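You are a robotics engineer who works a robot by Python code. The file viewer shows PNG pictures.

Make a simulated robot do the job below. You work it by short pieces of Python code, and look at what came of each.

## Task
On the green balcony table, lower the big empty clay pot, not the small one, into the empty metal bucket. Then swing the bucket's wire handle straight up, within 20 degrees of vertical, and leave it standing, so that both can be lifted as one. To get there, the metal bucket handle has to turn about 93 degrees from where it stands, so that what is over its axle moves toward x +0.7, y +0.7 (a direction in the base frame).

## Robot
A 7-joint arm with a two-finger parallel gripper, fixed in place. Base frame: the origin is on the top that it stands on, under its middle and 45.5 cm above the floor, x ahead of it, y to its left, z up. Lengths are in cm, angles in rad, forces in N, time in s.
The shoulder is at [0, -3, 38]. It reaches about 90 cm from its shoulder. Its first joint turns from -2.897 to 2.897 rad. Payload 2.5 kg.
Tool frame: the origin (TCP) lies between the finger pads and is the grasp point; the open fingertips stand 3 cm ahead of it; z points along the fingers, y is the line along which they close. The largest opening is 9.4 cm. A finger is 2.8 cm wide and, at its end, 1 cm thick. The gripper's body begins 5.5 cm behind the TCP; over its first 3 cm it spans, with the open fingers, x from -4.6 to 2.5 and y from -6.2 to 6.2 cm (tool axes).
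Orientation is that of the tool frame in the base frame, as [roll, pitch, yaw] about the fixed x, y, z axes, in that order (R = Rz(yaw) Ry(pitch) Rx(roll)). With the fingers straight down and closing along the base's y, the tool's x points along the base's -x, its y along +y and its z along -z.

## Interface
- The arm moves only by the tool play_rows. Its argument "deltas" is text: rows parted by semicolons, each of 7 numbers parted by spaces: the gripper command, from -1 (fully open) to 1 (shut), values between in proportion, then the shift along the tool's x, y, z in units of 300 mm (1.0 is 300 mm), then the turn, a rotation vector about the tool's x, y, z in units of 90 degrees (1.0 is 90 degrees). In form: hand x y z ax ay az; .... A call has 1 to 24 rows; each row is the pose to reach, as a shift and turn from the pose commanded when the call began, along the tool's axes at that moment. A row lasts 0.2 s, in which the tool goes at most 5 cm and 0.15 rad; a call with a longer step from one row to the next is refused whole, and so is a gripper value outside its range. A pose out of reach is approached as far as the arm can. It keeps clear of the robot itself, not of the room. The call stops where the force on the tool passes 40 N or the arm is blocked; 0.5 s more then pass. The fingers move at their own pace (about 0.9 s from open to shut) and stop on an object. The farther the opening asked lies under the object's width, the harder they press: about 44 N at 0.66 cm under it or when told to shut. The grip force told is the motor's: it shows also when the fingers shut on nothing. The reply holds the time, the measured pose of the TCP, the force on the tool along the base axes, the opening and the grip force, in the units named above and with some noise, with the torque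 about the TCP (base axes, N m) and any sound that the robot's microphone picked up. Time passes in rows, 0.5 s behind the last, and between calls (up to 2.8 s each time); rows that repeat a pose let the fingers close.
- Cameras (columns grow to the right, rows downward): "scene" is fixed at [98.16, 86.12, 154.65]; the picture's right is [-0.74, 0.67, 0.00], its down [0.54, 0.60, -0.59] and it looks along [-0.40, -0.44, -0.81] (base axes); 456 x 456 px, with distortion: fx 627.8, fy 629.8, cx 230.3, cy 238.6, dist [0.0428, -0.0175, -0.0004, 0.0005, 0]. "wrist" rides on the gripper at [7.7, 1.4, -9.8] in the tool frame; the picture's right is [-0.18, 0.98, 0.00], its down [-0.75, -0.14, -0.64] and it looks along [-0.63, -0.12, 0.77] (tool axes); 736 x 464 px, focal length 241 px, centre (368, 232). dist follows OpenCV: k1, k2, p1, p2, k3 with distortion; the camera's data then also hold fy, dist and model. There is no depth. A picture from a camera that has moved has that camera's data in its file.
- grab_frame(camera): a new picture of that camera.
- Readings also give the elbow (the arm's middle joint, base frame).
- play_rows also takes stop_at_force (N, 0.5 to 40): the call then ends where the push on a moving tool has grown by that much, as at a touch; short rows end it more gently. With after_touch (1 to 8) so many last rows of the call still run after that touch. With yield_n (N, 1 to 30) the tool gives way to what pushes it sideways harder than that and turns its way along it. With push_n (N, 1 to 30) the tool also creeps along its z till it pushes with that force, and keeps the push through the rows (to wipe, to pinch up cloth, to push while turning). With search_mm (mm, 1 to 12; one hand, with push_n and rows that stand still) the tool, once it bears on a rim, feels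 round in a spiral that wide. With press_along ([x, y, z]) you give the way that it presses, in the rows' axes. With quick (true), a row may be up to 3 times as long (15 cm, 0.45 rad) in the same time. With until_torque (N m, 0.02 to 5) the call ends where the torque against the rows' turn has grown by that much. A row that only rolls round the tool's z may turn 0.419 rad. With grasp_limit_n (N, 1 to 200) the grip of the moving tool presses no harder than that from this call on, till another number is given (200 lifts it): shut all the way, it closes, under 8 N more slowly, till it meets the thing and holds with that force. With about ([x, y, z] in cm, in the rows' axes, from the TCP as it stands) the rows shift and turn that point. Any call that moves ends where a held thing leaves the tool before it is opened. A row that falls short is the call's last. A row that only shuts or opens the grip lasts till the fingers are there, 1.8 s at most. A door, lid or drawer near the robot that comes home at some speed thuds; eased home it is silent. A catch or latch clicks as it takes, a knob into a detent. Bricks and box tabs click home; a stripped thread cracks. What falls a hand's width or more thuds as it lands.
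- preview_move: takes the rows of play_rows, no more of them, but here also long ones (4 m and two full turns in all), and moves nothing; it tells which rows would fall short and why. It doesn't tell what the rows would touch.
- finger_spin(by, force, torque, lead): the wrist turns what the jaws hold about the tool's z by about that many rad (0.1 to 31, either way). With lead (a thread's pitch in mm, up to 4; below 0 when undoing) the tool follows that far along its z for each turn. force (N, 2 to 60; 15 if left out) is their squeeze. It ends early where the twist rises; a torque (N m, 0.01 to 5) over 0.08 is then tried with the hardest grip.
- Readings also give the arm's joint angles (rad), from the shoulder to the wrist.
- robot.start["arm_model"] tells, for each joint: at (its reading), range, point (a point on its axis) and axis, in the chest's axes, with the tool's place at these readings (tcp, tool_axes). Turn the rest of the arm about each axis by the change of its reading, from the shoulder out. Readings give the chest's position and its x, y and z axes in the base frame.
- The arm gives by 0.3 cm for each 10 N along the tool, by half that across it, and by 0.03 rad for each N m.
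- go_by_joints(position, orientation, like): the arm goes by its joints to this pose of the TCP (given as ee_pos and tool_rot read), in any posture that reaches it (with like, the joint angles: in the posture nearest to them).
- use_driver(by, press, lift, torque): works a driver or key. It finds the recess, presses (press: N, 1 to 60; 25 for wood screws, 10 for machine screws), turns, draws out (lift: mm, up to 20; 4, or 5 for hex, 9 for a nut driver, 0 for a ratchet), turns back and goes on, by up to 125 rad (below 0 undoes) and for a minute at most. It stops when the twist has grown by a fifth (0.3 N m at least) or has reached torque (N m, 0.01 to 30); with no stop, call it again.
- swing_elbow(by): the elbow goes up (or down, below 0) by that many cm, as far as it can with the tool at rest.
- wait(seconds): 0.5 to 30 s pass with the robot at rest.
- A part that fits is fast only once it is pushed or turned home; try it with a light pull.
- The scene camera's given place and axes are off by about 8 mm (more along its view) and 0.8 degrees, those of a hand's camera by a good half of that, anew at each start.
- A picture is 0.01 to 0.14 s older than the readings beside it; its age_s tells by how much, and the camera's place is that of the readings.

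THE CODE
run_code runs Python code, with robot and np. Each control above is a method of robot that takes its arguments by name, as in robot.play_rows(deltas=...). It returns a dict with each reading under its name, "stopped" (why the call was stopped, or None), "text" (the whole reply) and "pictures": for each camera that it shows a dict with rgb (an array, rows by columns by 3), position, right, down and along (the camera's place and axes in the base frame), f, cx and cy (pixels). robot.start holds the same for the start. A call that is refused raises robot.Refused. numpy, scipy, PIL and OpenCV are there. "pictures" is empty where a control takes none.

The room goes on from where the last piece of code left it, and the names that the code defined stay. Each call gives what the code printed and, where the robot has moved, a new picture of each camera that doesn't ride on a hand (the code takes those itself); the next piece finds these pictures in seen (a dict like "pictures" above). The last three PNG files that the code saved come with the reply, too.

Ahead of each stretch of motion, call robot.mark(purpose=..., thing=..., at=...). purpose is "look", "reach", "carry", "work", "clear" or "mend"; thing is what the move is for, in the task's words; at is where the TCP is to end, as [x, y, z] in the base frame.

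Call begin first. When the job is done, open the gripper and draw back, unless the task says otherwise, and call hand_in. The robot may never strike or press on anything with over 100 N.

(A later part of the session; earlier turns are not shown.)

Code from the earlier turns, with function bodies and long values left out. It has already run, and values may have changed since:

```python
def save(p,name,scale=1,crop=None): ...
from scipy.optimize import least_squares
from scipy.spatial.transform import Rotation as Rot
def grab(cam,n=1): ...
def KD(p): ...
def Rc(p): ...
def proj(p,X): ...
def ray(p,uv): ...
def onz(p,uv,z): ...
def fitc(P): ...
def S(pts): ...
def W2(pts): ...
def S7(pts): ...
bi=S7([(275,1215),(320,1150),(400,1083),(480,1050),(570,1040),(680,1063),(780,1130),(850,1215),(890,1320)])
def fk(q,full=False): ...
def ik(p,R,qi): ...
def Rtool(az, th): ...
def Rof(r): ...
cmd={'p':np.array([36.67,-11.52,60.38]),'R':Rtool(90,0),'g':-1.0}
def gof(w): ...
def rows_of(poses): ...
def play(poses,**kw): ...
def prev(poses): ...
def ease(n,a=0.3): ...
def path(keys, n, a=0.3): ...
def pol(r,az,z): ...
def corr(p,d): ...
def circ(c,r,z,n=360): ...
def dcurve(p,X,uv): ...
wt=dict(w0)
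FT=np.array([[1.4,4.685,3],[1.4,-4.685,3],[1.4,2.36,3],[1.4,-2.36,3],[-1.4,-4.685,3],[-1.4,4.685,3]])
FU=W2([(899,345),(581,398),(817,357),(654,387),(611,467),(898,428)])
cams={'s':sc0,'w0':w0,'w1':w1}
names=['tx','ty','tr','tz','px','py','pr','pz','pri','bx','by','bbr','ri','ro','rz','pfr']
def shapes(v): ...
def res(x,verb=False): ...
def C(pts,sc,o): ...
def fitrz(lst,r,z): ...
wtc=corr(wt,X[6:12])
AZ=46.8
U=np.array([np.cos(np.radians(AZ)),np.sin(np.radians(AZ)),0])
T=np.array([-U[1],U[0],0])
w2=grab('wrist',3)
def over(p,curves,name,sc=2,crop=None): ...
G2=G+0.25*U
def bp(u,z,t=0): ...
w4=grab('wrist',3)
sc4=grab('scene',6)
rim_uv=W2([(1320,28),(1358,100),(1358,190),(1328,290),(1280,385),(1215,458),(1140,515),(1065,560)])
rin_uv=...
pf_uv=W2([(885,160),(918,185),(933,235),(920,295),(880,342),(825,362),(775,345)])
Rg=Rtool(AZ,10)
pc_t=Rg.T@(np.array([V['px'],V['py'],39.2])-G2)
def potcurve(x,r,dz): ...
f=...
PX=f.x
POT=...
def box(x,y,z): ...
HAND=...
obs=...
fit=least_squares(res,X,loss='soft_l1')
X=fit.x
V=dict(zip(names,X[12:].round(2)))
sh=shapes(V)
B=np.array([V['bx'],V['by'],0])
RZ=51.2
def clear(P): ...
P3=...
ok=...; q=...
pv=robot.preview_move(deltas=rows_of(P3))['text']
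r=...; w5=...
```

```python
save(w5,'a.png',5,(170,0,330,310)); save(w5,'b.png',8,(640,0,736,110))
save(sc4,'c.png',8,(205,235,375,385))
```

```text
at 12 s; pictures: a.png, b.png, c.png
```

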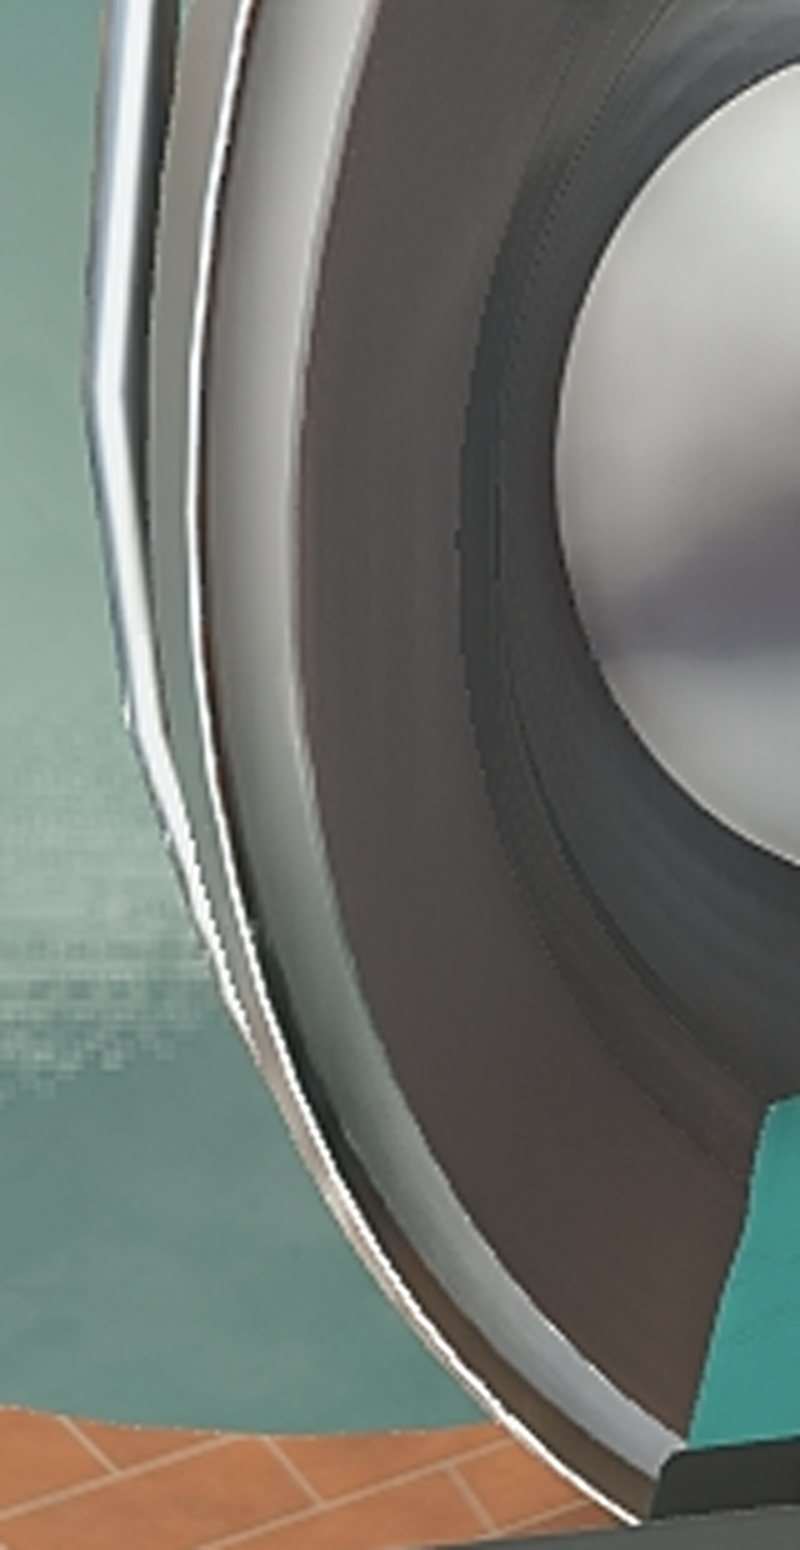

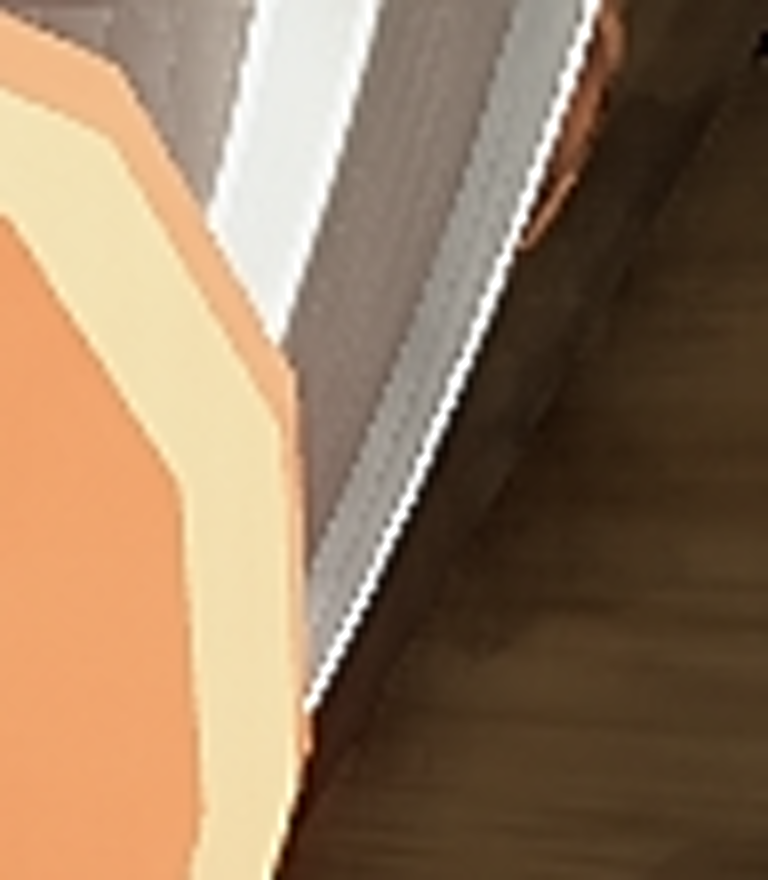

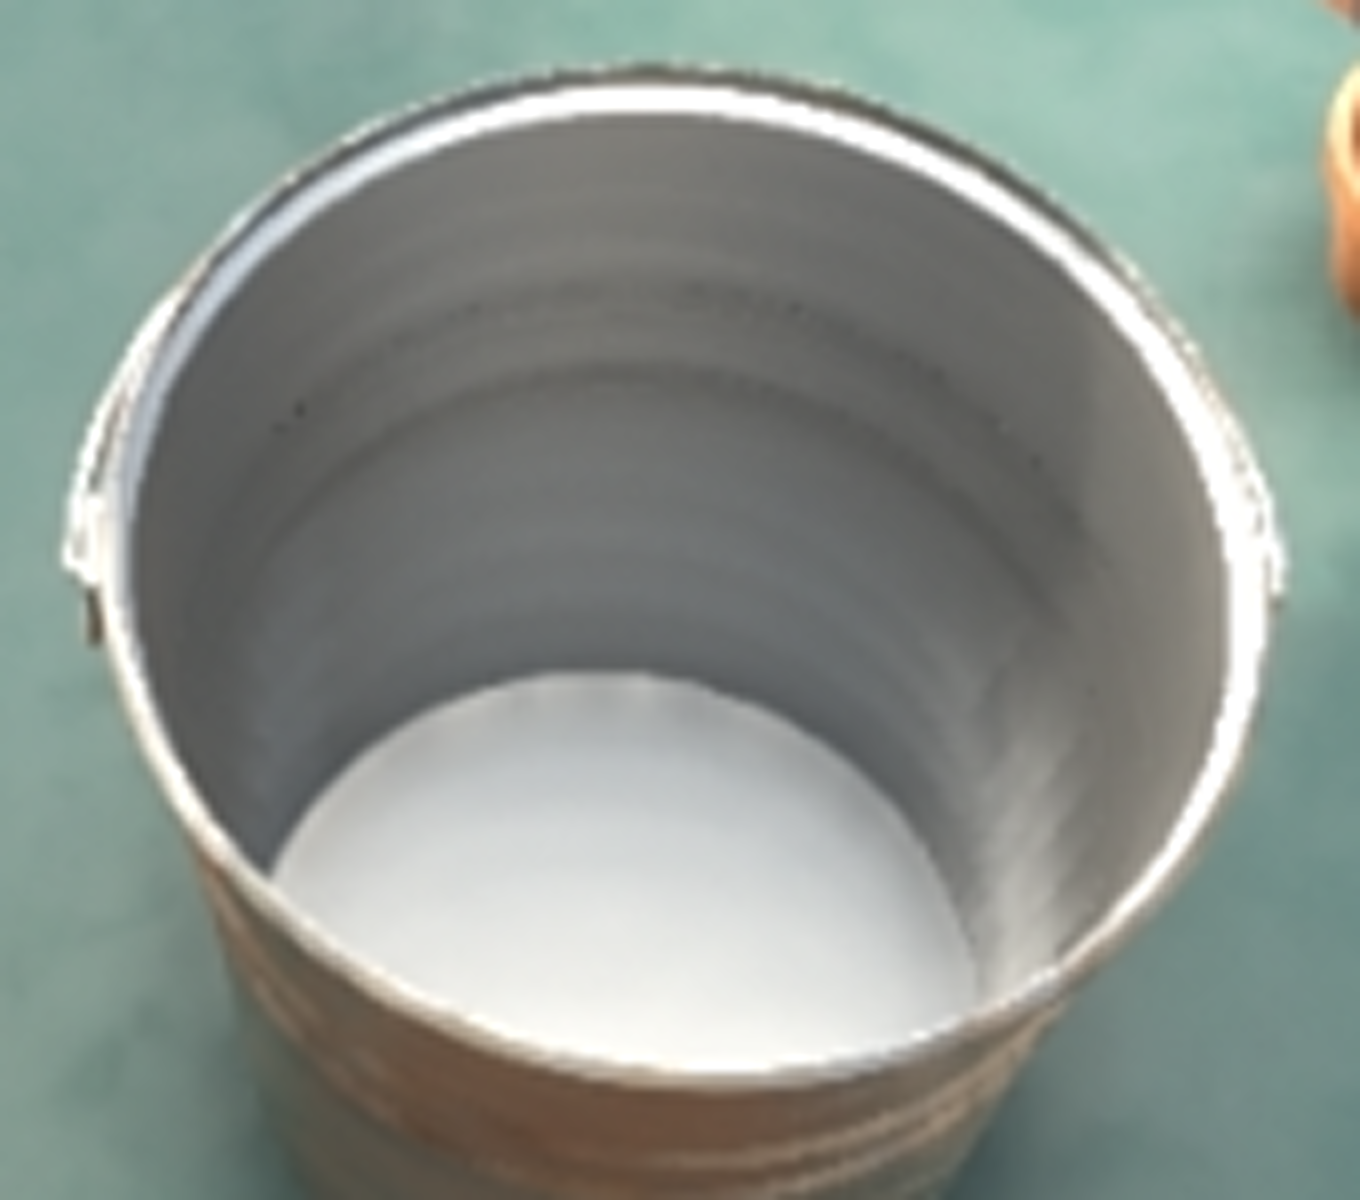

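```python
cams.update(w5=w5)
A5=lambda p:C(p,5,(170,0)); B5=lambda p:C(p,8,(640,0)); S8=lambda p:C(p,8,(205,235))
obs=[o for o in obs if o[1] not in('ri','ro')]
obs+=[('w5','top',np.r_[A5([(245,5),(210,200),(192,500),(205,720),(255,960),(345,1210),(470,1390),(635,1520)]),B5([(590,5),(490,290),(385,545),(312,700)])]),
('w4','top',C([(575,3),(500,190),(425,345)],10,(630,0))),
('s','top',S8([(660,62),(450,97),(290,180),(1000,160),(1150,290),(125,670),(200,825),(400,990),(720,1078),(1000,1010),(1170,860),(1250,680)])),
('w5','led',np.r_[A5([(378,5),(328,230),(302,500),(312,760),(375,1030),(500,1270),(680,1443)]),B5([(255,5),(212,215)])]),
('w4','led',C([(393,3),(325,200)],10,(630,0))),
('s','led',S8([(650,112),(450,146),(280,250),(165,400),(900,160),(1080,290),(1200,470),(1230,620)])),
('w5','flo',np.r_[A5([(795,62),(680,150),(590,300),(556,470),(590,650),(680,790),(795,868)]),W2([(720,14),(780,35),(825,88),(690,354)])]),
('s','flo',bi),
('w5','tab',W2([(20,430),(130,492),(250,540),(380,568),(470,574),(535,569)])),
('w4','tab',W2([(343,10),(362,100),(400,190),(470,300),(560,382),(650,416)]))]
names=['tx','ty','tr','tz','px','py','pr','pz','pri','bx','by','bbr','bbz','topr','topz','ledr','ledz','flor','floz','pfr','pfz']
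x0=[37.5,39.9,30,25.5,28.2,22.6,7.7,39.2,7.2,49.3,48.9,10.2,25.5,13.8,51.3,13.1,50,10.2,25.8,4.5,26.5]
def shapes(v):
    b=(v['bx'],v['by']); p=(v['px'],v['py'])
    return {'tab':circ((v['tx'],v['ty']),v['tr'],v['tz']),'pot':circ(p,v['pr'],v['pz']),'poti':circ(p,v['pri'],v['pz']),'pf':circ(p,v['pfr'],v['pfz']),
     **{k:circ(b,v[k+'r'],v[k+'z']) for k in('bb','top','led','flo')}}
WN=['w0','w1','w2','w4','w5']
def camx(c,x):
    if c=='s': return corr(cams[c],x[:6])
    i=12+len(names)+6*WN.index(c); return corr(cams[c],x[6:12]+x[i:i+6])
def res(x,verb=False):
    v=dict(zip(names,x[12:])); sh=shapes(v); out=[x[:3]/[.5,.5,.8],x[3:6]/.5,x[6:9]/.3,x[9:12]/.3,x[12+len(names):]/0.07]
    cc={c:camx(c,x) for c in cams}
    for c,n,uv in obs:
        d=dcurve(cc[c],sh[n],uv); out.append(d/(1.2 if n[0]=='p' else 0.7))
        if verb: print(c,n,d.mean().round(2),d.std().round(2),end=' | ')
    out.append((proj(corr(wt,x[6:12]),FT)-FU).ravel()/3)
    return np.concatenate(out)
fit=least_squares(res,np.r_[np.zeros(12),x0,np.zeros(30)],loss='soft_l1',max_nfev=25); X=fit.x; res(X,True)
V=dict(zip(names,X[12:].round(2))); print('\n',X[:12].round(2)); print({k:float(v) for k,v in V.items()}); sh=shapes(V)
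B=np.array([V['bx'],V['by'],0])
wire5=A5([(138,5),(116,390),(148,700),(200,890)]); wire4=C([(755,5),(706,138)],8,(390,0))
for z in(46,47,48,49,50):
    print(z,[np.round([((p-B)@U),((p-B)@T),np.hypot(*(p-B)[:2])],1).tolist() for p in np.r_[onz(camx('w5',X),wire5,z),onz(camx('w4',X),wire4,z),onz(camx('s',X),S8([(78,565),(1275,585)]),z)]])
```

```text
Traceback (most recent call last):
  File "code15", line 33, in <module>
    fit=least_squares(res,np.r_[np.zeros(12),x0,np.zeros(30)],loss='soft_l1',max_nfev=25); X=fit.x; res(X,True)
  File "code15", line 29, in res
    d=dcurve(cc[c],sh[n],uv); out.append(d/(1.2 if n[0]=='p' else 0.7))
  File "code6", line 13, in dcurve
    t=np.clip(((u-a)*e).sum(1)/(e**2).sum(1),0,1); d=u-(a+e*t[:,None]); i=np.argmin((d**2).sum(1))
                                                                          ~~~~~~~~~^^^^^^^^^^^^^^^
ValueError: attempt to get argmin of an empty sequence
at 12 s; pictures: none, as the robot has not moved
```

```python
xi=np.r_[np.zeros(12),x0,np.zeros(30)]
res(xi,True); print()
fit=least_squares(lambda d:res(xi+d),np.zeros(len(xi)),max_nfev=12); X=xi+fit.x; res(X,True)
V=dict(zip(names,X[12:].round(2))); print('\n',X[:12].round(2)); print({k:float(v) for k,v in V.items()}); sh=shapes(V)
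B=np.array([V['bx'],V['by'],0])
wire5=A5([(138,5),(116,390),(148,700),(200,890)]); wire4=C([(755,5),(706,138)],8,(390,0))
for z in(46,47,48,49,50):
    print(z,[np.round([((p-B)@U),((p-B)@T),np.hypot(*(p-B)[:2])],1).tolist() for p in np.r_[onz(camx('w5',X),wire5,z),onz(camx('w4',X),wire4,z),onz(camx('s',X),S8([(78,565),(1275,585)]),z)]])
```

```text
s tab -1.12 2.41 | w0 tab 0.23 3.13 | s pot 0.9 1.39 | w0 pot 3.45 3.81 | w1 tab -0.33 2.3 | w1 pot -0.12 5.35 | w1 poti -0.24 3.74 | s bb -2.46 2.2 | w1 bb -1.89 2.39 | w0 bb -3.72 0.46 | w1 pf 1.01 3.55 | w4 bb -4.8 0.68 | w2 pot 6.4 6.69 | w5 top 1.33 9.7 | w4 top 7.22 0.23 | s top -0.76 2.95 | w5 led 2.86 6.51 | w4 led 7.05 0.04 | s led 2.2 1.16 | w5 flo -1.15 3.88 | s flo 2.73 1.29 | w5 tab 1.5 1.69 | w4 tab -1.88 3.35 | 
s tab 0.09 0.56 | w0 tab 0.13 0.66 | s pot -0.6 0.5 | w0 pot 0.11 0.62 | w1 tab -0.29 1.14 | w1 pot 0.38 1.46 | w1 poti -0.19 1.04 | s bb 0.18 1.03 | w1 bb -0.1 0.57 | w0 bb 0.35 1.05 | w1 pf 0.01 0.35 | w4 bb -0.39 0.35 | w2 pot -0.02 1.01 | w5 top -0.02 0.6 | w4 top -0.03 0.24 | s top 0.07 0.39 | w5 led 0.06 0.44 | w4 led -0.12 0.02 | s led -0.29 0.38 | w5 flo 0.1 0.55 | s flo -0.26 0.65 | w5 tab -0.0 0.52 | w4 tab 0.15 0.67 | 
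 [ 0.19 -0.36 -0.88  0.38  0.21 -0.25 -0.16 -0.41  0.04 -0.27  0.28 -0.04]
{'tx': 37.67, 'ty': 39.93, 'tr': 29.89, 'tz': 25.35, 'px': 28.27, 'py': 22.57, 'pr': 7.7, 'pz': 39.24, 'pri': 7.25, 'bx': 49.38, 'by': 48.87, 'bbr': 10.3, 'bbz': 25.69, 'topr': 13.71, 'topz': 51.5, 'ledr': 13.23, 'ledz': 50.13, 'flor': 10.26, 'floz': 26.06, 'pfr': 4.43, 'pfz': 27.05}
46 [[-11.5, 10.0, 15.2], [-13.2, 7.5, 15.2], [-14.5, 4.9, 15.3], [-15.1, 2.8, 15.4], [-10.0, 7.4, 12.4], [-10.6, 6.2, 12.3], [-2.2, -14.6, 14.8], [-2.0, 15.2, 15.3]]
47 [[-11.4, 9.9, 15.0], [-13.0, 7.6, 15.0], [-14.2, 5.1, 15.1], [-14.8, 3.1, 15.1], [-10.8, 7.4, 13.1], [-11.4, 6.2, 13.0], [-1.6, -14.5, 14.6], [-1.4, 15.0, 15.0]]
48 [[-11.2, 9.7, 14.9], [-12.7, 7.6, 14.8], [-13.9, 5.3, 14.8], [-14.4, 3.4, 14.8], [-11.7, 7.4, 13.8], [-12.2, 6.3, 13.7], [-1.0, -14.5, 14.5], [-0.8, 14.7, 14.8]]
49 [[-11.1, 9.6, 14.7], [-12.5, 7.6, 14.6], [-13.5, 5.4, 14.6], [-14.1, 3.7, 14.6], [-12.5, 7.4, 14.5], [-13.1, 6.3, 14.5], [-0.5, -14.5, 14.5], [-0.3, 14.5, 14.5]]
50 [[-11.0, 9.4, 14.5], [-12.3, 7.6, 14.4], [-13.2, 5.6, 14.4], [-13.7, 4.1, 14.3], [-13.4, 7.4, 15.3], [-13.9, 6.3, 15.3], [0.1, -14.4, 14.4], [0.3, 14.3, 14.3]]
at 12 s; pictures: none, as the robot has not moved
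```

```python
def clear(P,wire=True):
    rr=np.hypot(P[:,0]-B[0],P[:,1]-B[1]); Q=np.c_[rr,P[:,2]]; best=1e9
    for a,b in[((10.2,26),(13.15,50.1)),((13.15,50.1),(13.7,51.5)),((13.7,51.5),(14.05,50.5))]:
        a=np.array(a); e=np.array(b)-a; t=np.clip((Q-a)@e/(e@e),0,1); best=min(best,np.linalg.norm(Q-a-t[:,None]*e,axis=1).min())
    return best
P4=path([[*cmd['p'],AZ,19,1],[*bp(-5.0,47,-.7),AZ,12.5,1],[*bp(-4.8,41.0,-.7),AZ,10.5,1]],8,0.35)
q=np.array(r['joint angles']); ok=True
for p,R,g in P4+[(bp(-4.8,39,-.7),Rtool(AZ,10.5),1)]:
    q,e=ik(p,R,q); c1,c2=clear(POT@R.T+p),clear(HAND@R.T+p); ok&=min(c1,c2)>0.9
    print(((p-B)@U).round(1),p[2].round(1),'pot %.1f hand %.1f'%(c1,c2),q.round(2),round(e,2))
pv=robot.preview_move(deltas=rows_of(P4))['text']; print(pv)
if ok and 'every row is in reach' in pv:
    r=play(P4)
    w6=grab('wrist',3); sc6=grab('scene',6)
    over(corr(w6,X[6:12]),[sh['top'][::3],sh['led'][::3],sh['flo'][::3]],'w.png')
    over(corr(sc6,X[:6]),[sh['top'][::6]],'c.png',5,(200,180,380,410))
```

```text
-7.1 52.0 pot 5.1 hand 4.1 [-0.55  0.76  0.69  0.74 -0.52  1.44  1.75] 0.0
-6.3 50.8 pot 4.4 hand 3.2 [-0.59  0.82  0.67  0.64 -0.53  1.49  1.73] 0.0
-5.5 49.1 pot 3.4 hand 2.4 [-0.63  0.9   0.66  0.54 -0.54  1.55  1.7 ] 0.0
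-5.0 47.2 pot 2.7 hand 2.1 [-0.64  0.93  0.65  0.51 -0.55  1.56  1.7 ] 0.0
-4.9 45.3 pot 2.4 hand 1.8 [-0.62  0.94  0.65  0.57 -0.55  1.52  1.71] 0.0
-4.8 43.3 pot 2.0 hand 1.6 [-0.6   0.94  0.65  0.64 -0.54  1.48  1.73] 0.0
-4.8 41.7 pot 1.8 hand 1.4 [-0.59  0.94  0.65  0.7  -0.54  1.43  1.74] 0.0
-4.8 41.0 pot 1.7 hand 1.3 [-0.58  0.94  0.65  0.72 -0.54  1.41  1.75] 0.0
-4.8 39.0 pot 1.5 hand 0.9 [-0.56  0.94  0.65  0.79 -0.55  1.35  1.77] 0.0
rows 8 max step 2.01 cm 0.037 rad
every row is in reach
rows 8 max step 2.01 cm 0.037 rad
time_s: 13.9
ee_pos: [46.68, 44.88, 41.05]
tool_rot: [2.954, 0.0, 2.387]
force: [0.1, -0.2, -3.9]
torque: [-0.22, 0.2, -0.01]
opening: 1.48
grip_force: 44.4
joint angles: [-0.586, 0.929, 0.623, 0.728, -0.518, 1.401, 1.745]
elbow: [24.5, 16.15, 57.97]
joints allow a turn about the tool's z of: [1.396, -4.887]
chest position: [0.02, -0.06, 38.06]
chest axes: [[1.0, 0.0, -0.0001], [0.0, 1.0, -0.0001], [0.0001, 0.0001, 1.0]]
cmd [46.6  44.89 41.  ]
at 14 s; pictures: scene, w.png, c.png
```

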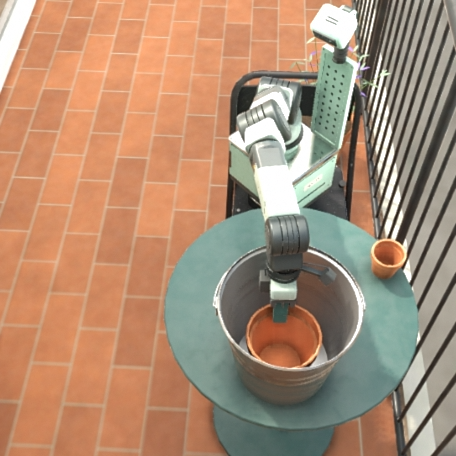

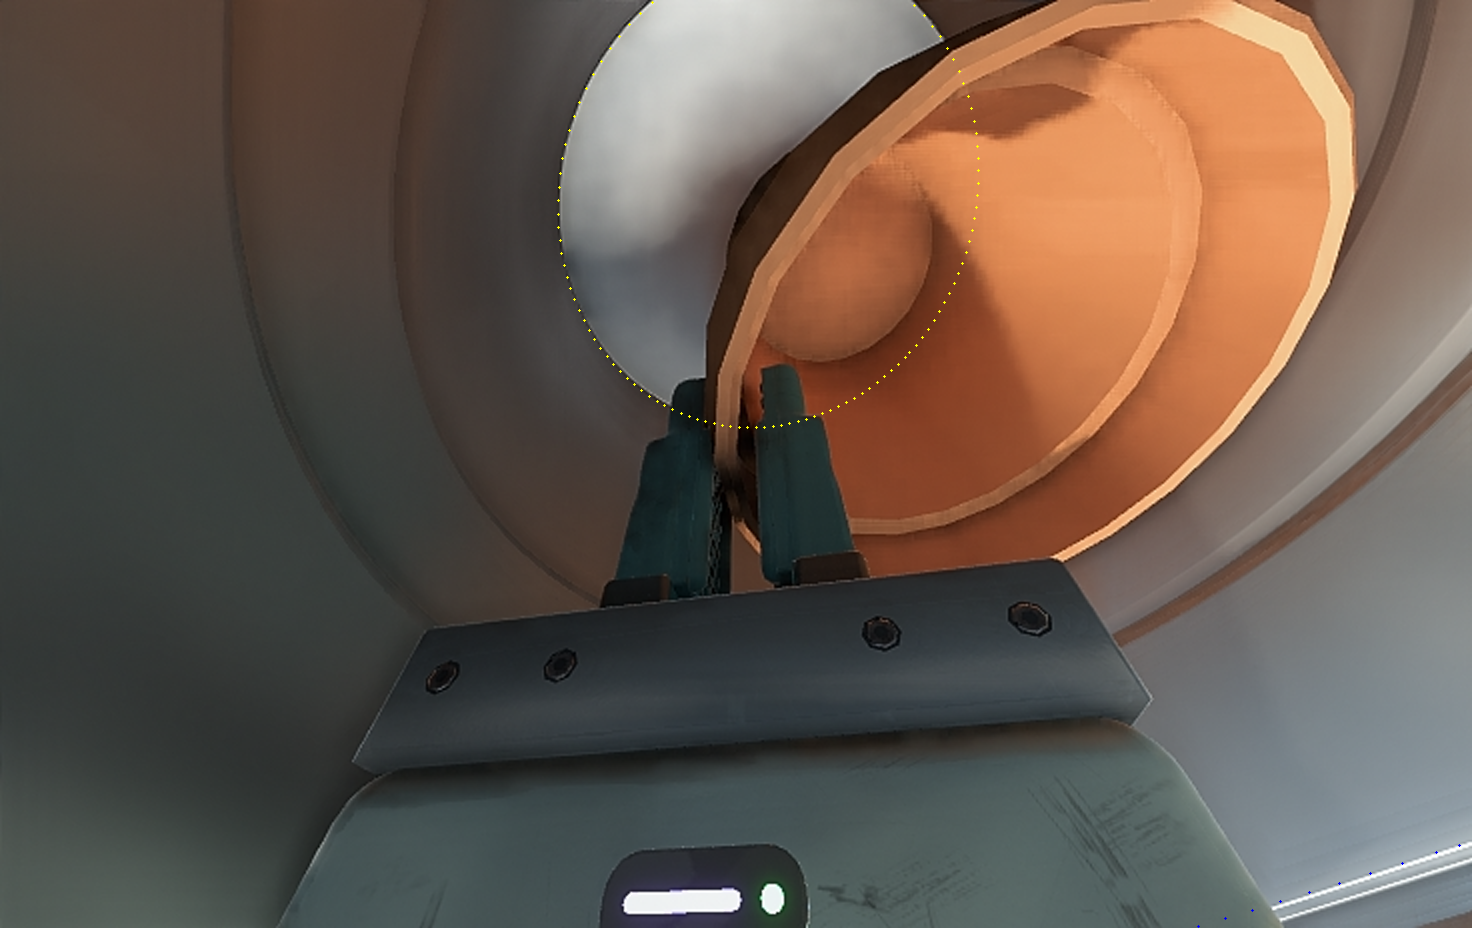

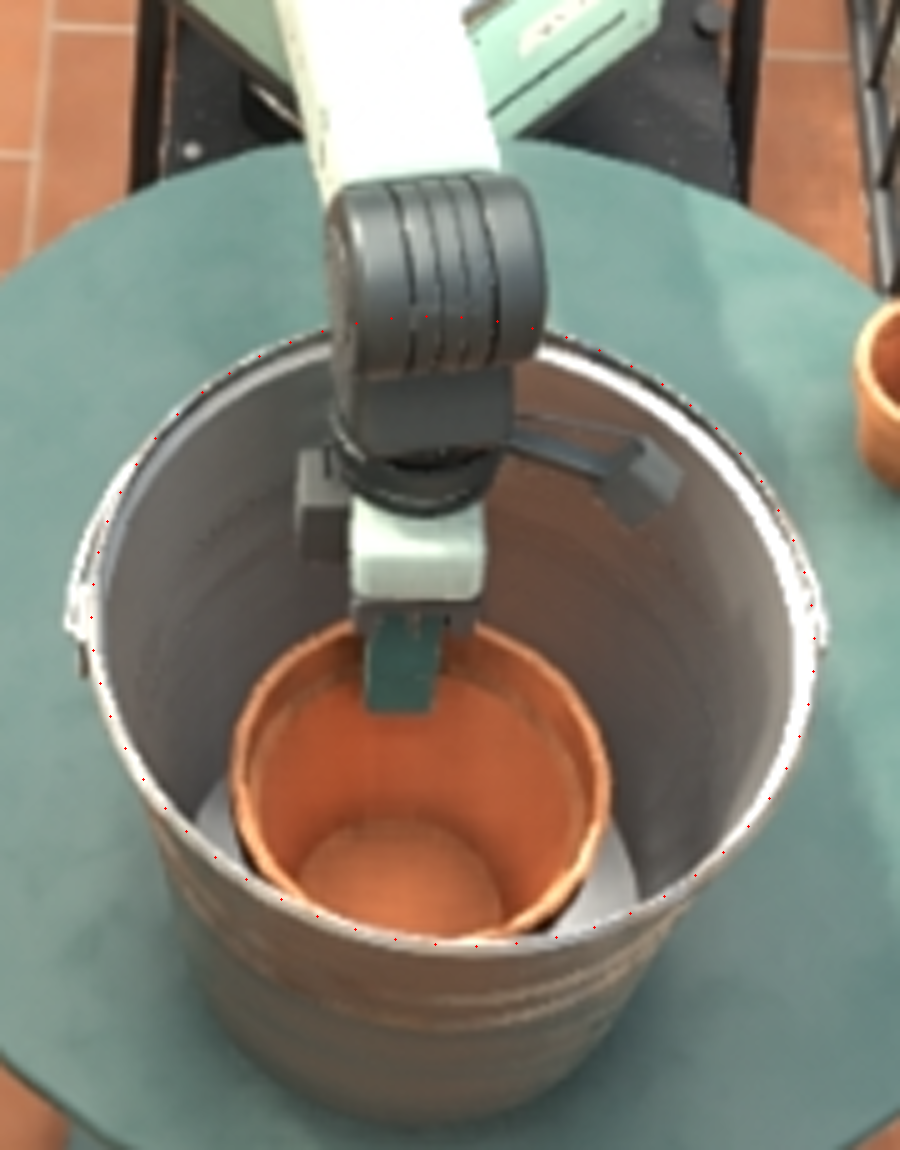

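```python
zs=[40.6,40.2,39.9,39.65,39.45,39.25,39.05,38.85,38.65,38.45]
r=play([(bp(-4.7,z,-.7),Rtool(AZ,10.3),1) for z in zs],stop_at_force=3)
w7=grab('wrist',3); sc7=grab('scene',6)
over(corr(w7,X[6:12]),[sh['top'][::3],sh['led'][::3],sh['flo'][::3]],'w.png')
```

```text
rows 10 max step 0.41 cm 0.003 rad
time_s: 16.4
ee_pos: [46.63, 45.12, 39.13]
tool_rot: [2.959, 0.0, 2.385]
force: [0.2, -0.3, -1.5]
torque: [-0.02, 0.09, -0.04]
opening: 1.48
grip_force: 43.9
joint angles: [-0.578, 0.934, 0.614, 0.785, -0.515, 1.346, 1.759]
elbow: [25.01, 15.94, 57.17]
joints allow a turn about the tool's z of: [1.396, -4.887]
chest position: [0.02, -0.06, 38.06]
chest axes: [[1.0, 0.0, 0.0], [0.0, 1.0, 0.0], [0.0, 0.0, 1.0]]
stopped in row 10: the force on the tool changed by as much as was asked; the commanded pose now lies on the row's line, as far along as the tool got
cmd [46.63 45.12 39.13]
at 16 s; pictures: scene, w.png
```

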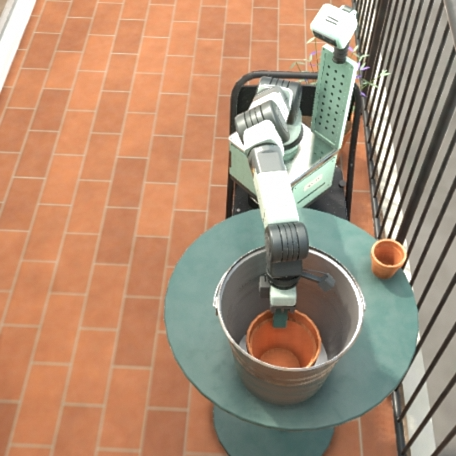

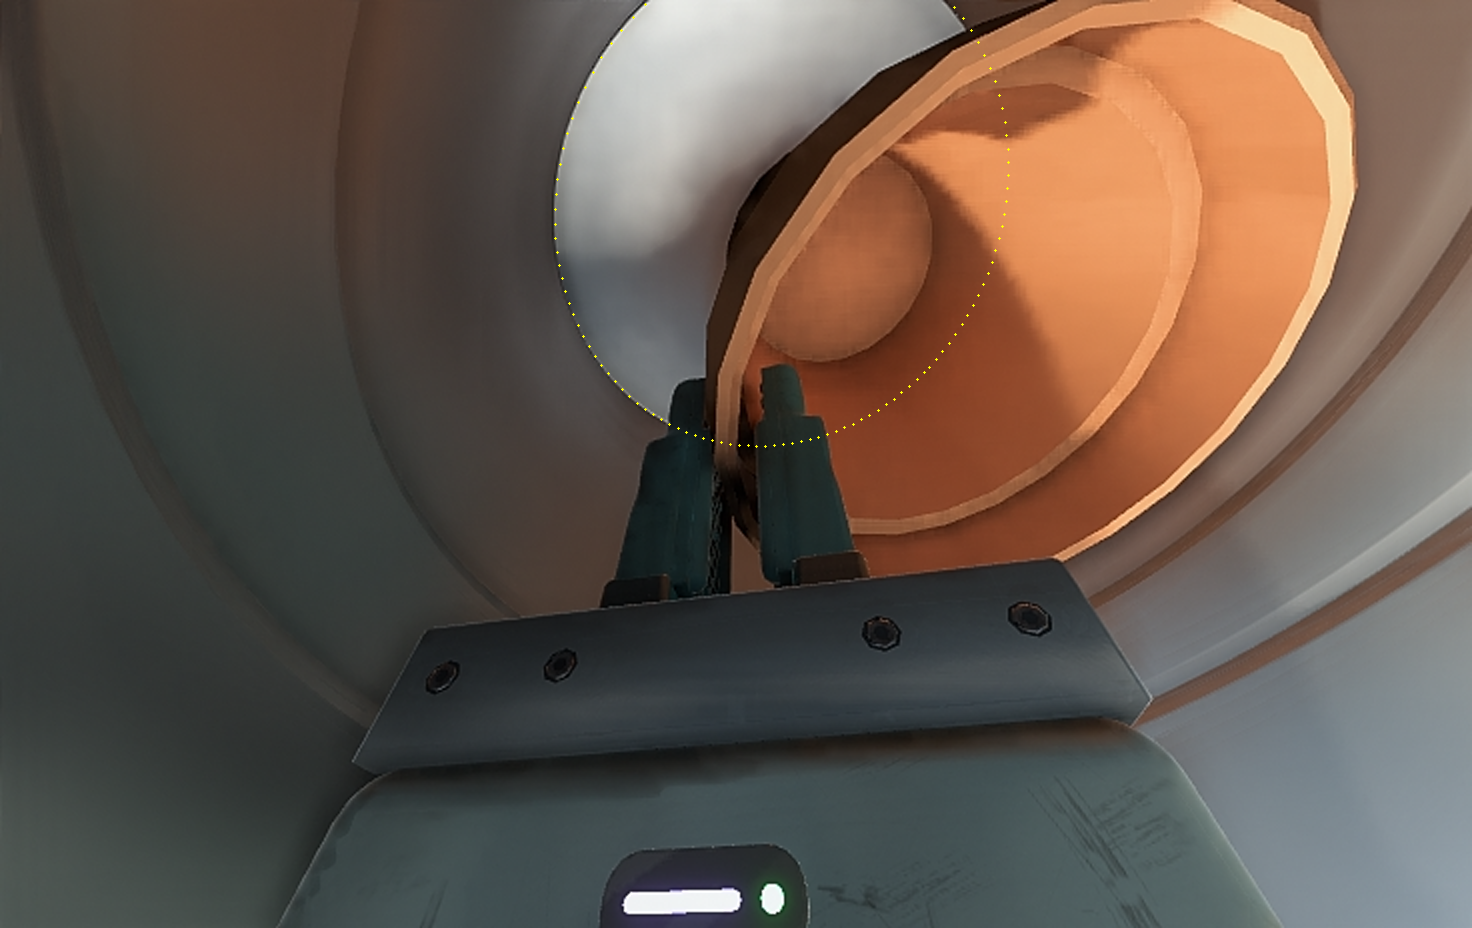

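```python
def fingers(w):
    return np.concatenate([np.r_[box((-1.4,1.4),(sg*w/2,sg*(w/2+1)),(1,3)),box((-1.4,1.4),(sg*w/2,sg*(w/2+1.7)),(-5.4,1))] for sg in(1,-1)])
def wclear(P): return np.hypot(np.hypot(P[:,0]-B[0],P[:,1]-B[1])-14.6,P[:,2]-49.1).min()-0.25
g45=gof(4.5)
p_rel=cmd['p'].copy()
P5=[(p_rel,cmd['R'],g45)]*2+path([[*p_rel,AZ,10.4,g45],[*bp(-5.2,47,-.7),AZ,13,g45],[*bp(-7.6,54,-.5),AZ,21,g45],[*bp(-12,58.7,-.3),AZ,33,g45],[*bp(-17.8,58.2,0),AZ,47,g45],[*bp(-20,53.8,0),AZ,55,g45]],16,0.25)
q=np.array(r['joint angles'])
for p,R,g in P5:
    q,e=ik(p,R,q); H=np.r_[HAND,fingers(4.5)]@R.T+p
    print(((p-B)@U).round(1),p[2].round(1),'hand %.1f wire %.1f'%(clear(H),wclear(H)),q.round(2),round(e,2))
prev(P5)
for p in (bp(-15.4,51.8),bp(-14.5,57),bp(-11.5,61),bp(-6,64.5),bp(-1.2,65.3)):
    q,e=ik(p,Rtool(AZ,55),q); print(q.round(2),round(e,2))
```

```text
-4.6 39.1 hand 1.1 wire 2.5 [-0.58  0.94  0.61  0.77 -0.52  1.36  1.76] 0.0
-4.6 39.1 hand 1.1 wire 2.5 [-0.58  0.94  0.61  0.77 -0.52  1.36  1.76] 0.0
-4.6 39.8 hand 1.2 wire 2.6 [-0.59  0.94  0.61  0.74 -0.52  1.38  1.75] 0.0
-4.7 41.5 hand 1.4 wire 2.7 [-0.6   0.94  0.62  0.69 -0.51  1.42  1.74] 0.0
-4.9 43.9 hand 1.6 wire 3.0 [-0.61  0.92  0.62  0.64 -0.51  1.47  1.72] 0.0
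-5.1 46.6 hand 1.8 wire 3.3 [-0.62  0.91  0.62  0.59 -0.51  1.51  1.71] 0.0
-5.7 49.3 hand 2.3 wire 4.3 [-0.62  0.87  0.63  0.58 -0.51  1.52  1.71] 0.0
-6.6 51.8 hand 2.7 wire 4.1 [-0.58  0.79  0.64  0.67 -0.5   1.47  1.72] 0.0
-7.6 54.1 hand 2.5 wire 4.1 [-0.54  0.7   0.66  0.78 -0.48  1.39  1.75] 0.0
-9.0 56.3 hand 2.6 wire 4.6 [-0.48  0.61  0.68  0.9  -0.46  1.3   1.76] 0.0
-10.7 58.2 hand 2.9 wire 5.2 [-0.41  0.5   0.7   1.05 -0.42  1.18  1.78] 0.0
-12.5 58.7 hand 2.9 wire 5.1 [-0.33  0.39  0.72  1.23 -0.37  1.03  1.78] 0.0
-14.7 58.6 hand 3.1 wire 4.9 [-0.23  0.27  0.74  1.43 -0.3   0.84  1.77] 0.0
-16.8 58.4 hand 4.1 wire 5.2 [-0.15  0.15  0.74  1.6  -0.2   0.66  1.71] 0.0
-18.3 57.9 hand 4.7 wire 5.4 [-0.1   0.06  0.74  1.73 -0.09  0.52  1.63] 0.0
-19.3 56.1 hand 4.7 wire 4.8 [-0.08  0.01  0.73  1.86  0.    0.37  1.56] 0.0
-19.8 54.5 hand 3.9 wire 4.2 [-0.08 -0.01  0.72  1.94  0.06  0.26  1.5 ] 0.0
-20.0 53.8 hand 3.5 wire 4.1 [-0.08 -0.01  0.72  1.97  0.09  0.22  1.48] 0.0
rows 18 max step 2.73 cm 0.089 rad
every row is in reach
[-0.43  0.14  0.42  1.87 -0.29  0.19  1.82] 0.0
[-0.38  0.13  0.47  1.72 -0.19  0.34  1.72] 0.0
[-0.43  0.21  0.46  1.5  -0.23  0.49  1.73] 0.0
[-0.53  0.39  0.43  1.15 -0.3   0.68  1.74] 0.0
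[-0.62  0.58  0.41  0.81 -0.34  0.83  1.71] 0.0
at 16 s; pictures: scene
```

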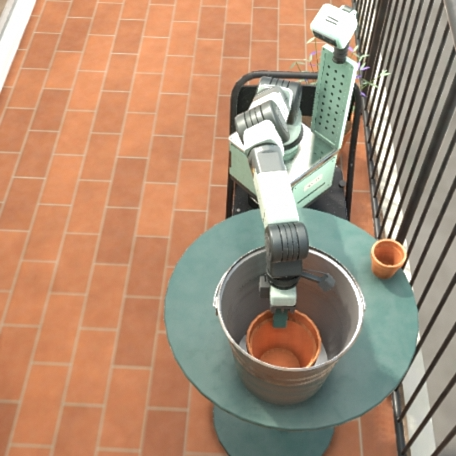

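```python
robot.mark(purpose='clear',thing='big clay pot',at=bp(-9.5,57,-.4).round(1).tolist())
P5=[(p_rel,cmd['R'],g45)]*2+path([[*p_rel,AZ,10.4,g45],[*bp(-5.2,47,-.7),AZ,13,g45],[*bp(-7.6,54,-.5),AZ,21,g45],[*bp(-9.5,57,-.4),AZ,26,g45]],10,0.3)
r=play(P5)
w8=grab('wrist',3); sc8=grab('scene',6)
over(corr(w8,X[6:12]),[sh['top'][::3],sh['led'][::3],sh['flo'][::3],circ(B,14.6,49.1,120)],'w.png')
over(corr(sc8,X[:6]),[sh['top'][::6]],'c.png',4,(200,150,380,410))
```

```text
rows 12 max step 2.43 cm 0.051 rad
time_s: 19.8
ee_pos: [43.24, 41.68, 56.82]
tool_rot: [2.687, 0.0, 2.392]
force: [1.3, 0.1, -0.3]
torque: [-0.01, 0.01, 0.01]
opening: 4.47
grip_force: 0.1
joint angles: [-0.476, 0.574, 0.648, 0.939, -0.414, 1.269, 1.747]
elbow: [18.76, 9.31, 67.22]
joints allow a turn about the tool's z of: [1.396, -4.887]
chest position: [0.02, -0.06, 38.06]
chest axes: [[1.0, 0.0, 0.0], [0.0, 1.0, 0.0], [0.0, 0.0, 1.0]]
cmd [43.17 41.67 57.  ]
at 20 s; pictures: scene, w.png, c.png
```

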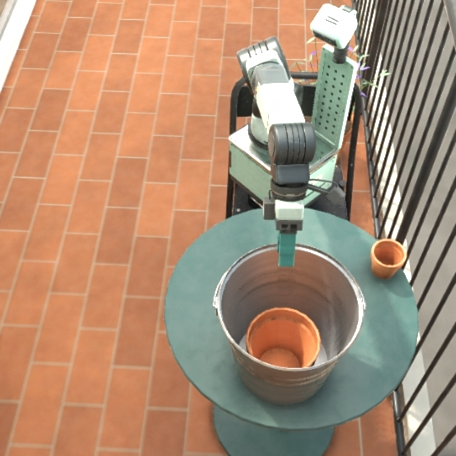

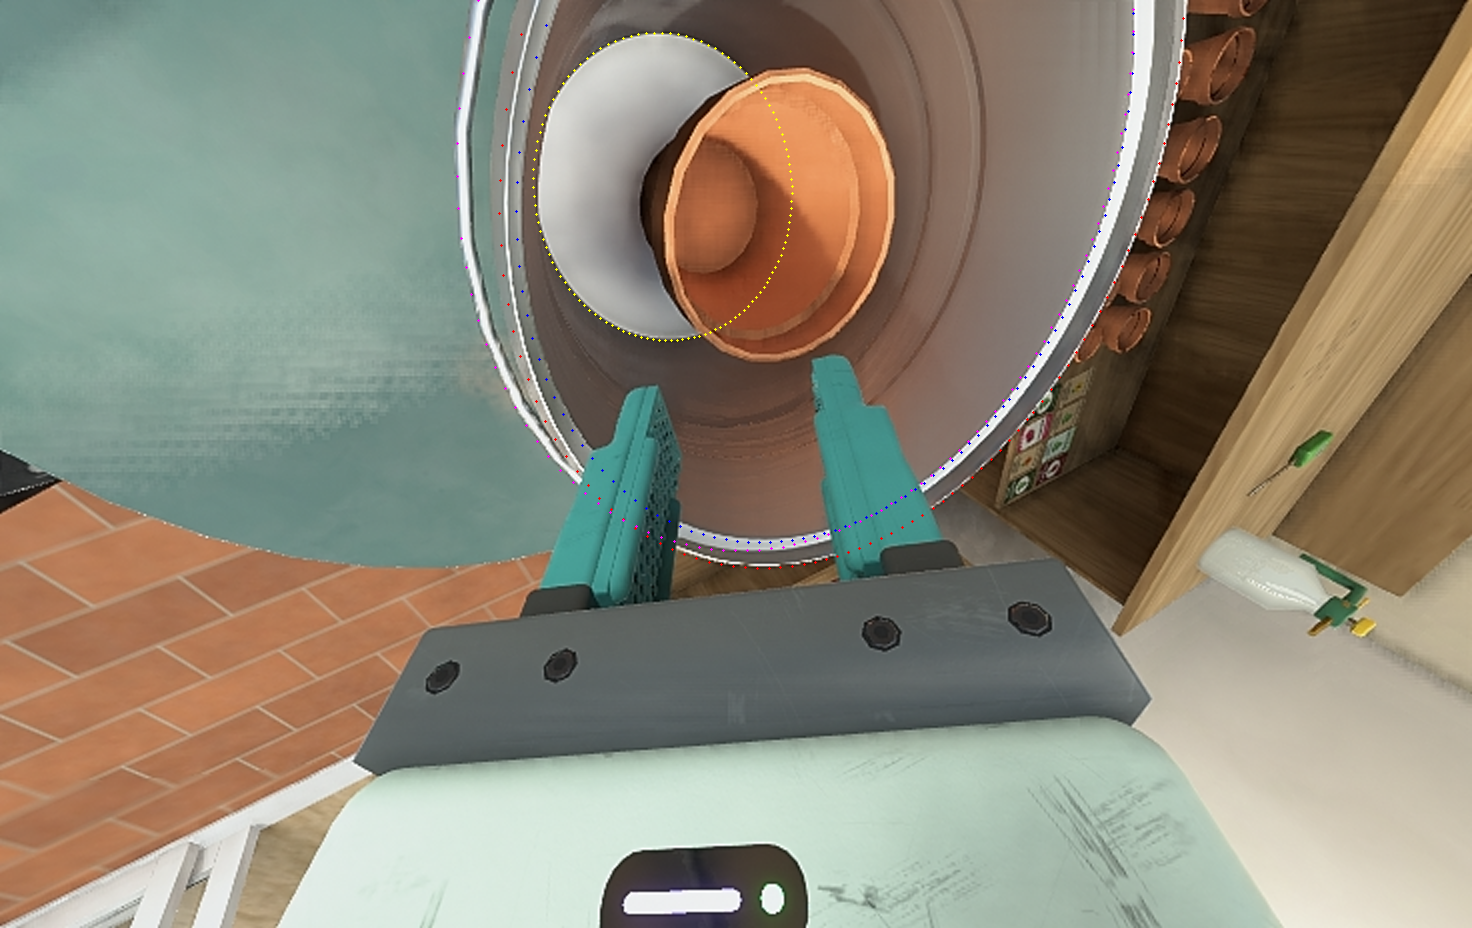

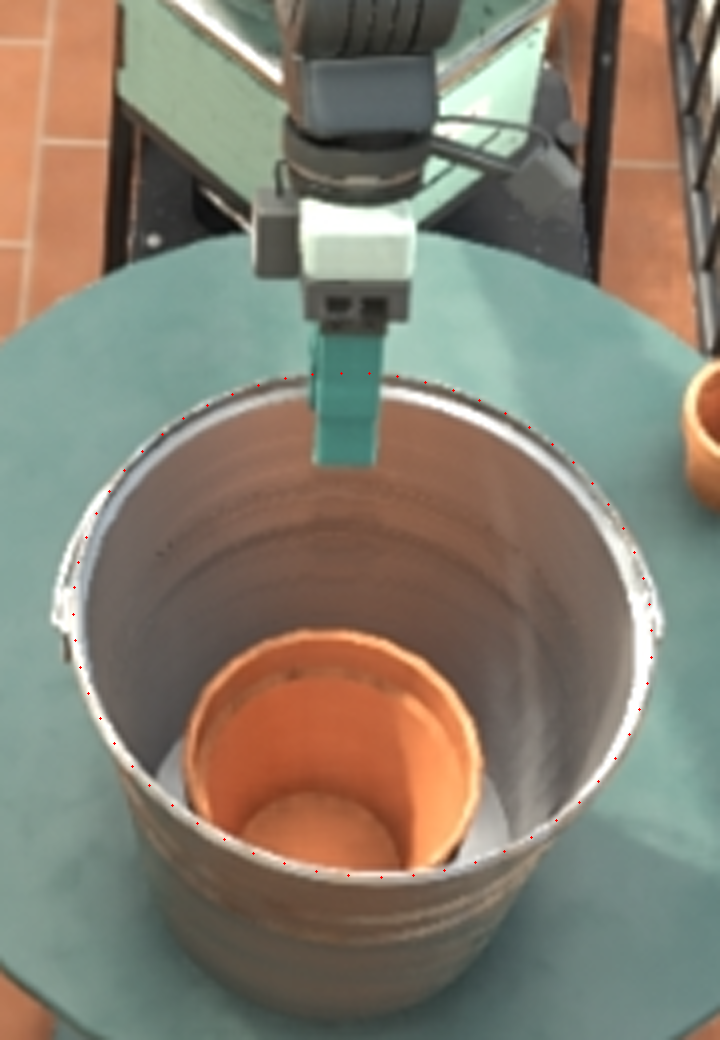

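```python
robot.mark(purpose='reach',thing="bucket's wire handle",at=bp(-15.4,51.8).round(1).tolist())
P6=path([[*cmd['p'],AZ,26,g45],[*bp(-12.5,58.5,-.3),AZ,34,g45],[*bp(-17.5,57.3,0),AZ,47,g45],[*bp(-19,53.2,0),AZ,55,g45]],9,0.3)
print([round(min(clear(np.r_[HAND,fingers(4.5)]@R.T+p),wclear(np.r_[HAND,fingers(4.5)]@R.T+p)),1) for p,R,g in P6])
r=play(P6)
w9=grab('wrist',3); sc9=grab('scene',6)
over(corr(w9,X[6:12]),[sh['top'][::3],circ(B,14.6,49.1,120)],'w.png')
save(w9,'a.png',5,(260,0,440,310))
```

```text
[np.float64(2.7), np.float64(2.7), np.float64(2.7), np.float64(2.9), np.float64(3.5), np.float64(3.8), np.float64(3.8), np.float64(2.9), np.float64(2.4)]
rows 9 max step 1.86 cm 0.077 rad
time_s: 22.5
ee_pos: [36.46, 34.74, 52.91]
tool_rot: [2.189, 0.002, 2.39]
force: [0.1, 0.3, 0.7]
torque: [0.02, -0.01, 0.01]
opening: 4.47
grip_force: 0.0
joint angles: [-0.04, 0.035, 0.778, 1.957, -0.073, 0.206, 1.618]
elbow: [3.64, -0.06, 74.67]
joints allow a turn about the tool's z of: [1.396, -5.585]
chest position: [0.02, -0.06, 38.06]
chest axes: [[1.0, 0.0, 0.0], [0.0, 1.0, 0.0], [0.0, 0.0, 1.0]]
cmd [36.37 35.02 53.2 ]
at 23 s; pictures: scene, w.png, a.png
```

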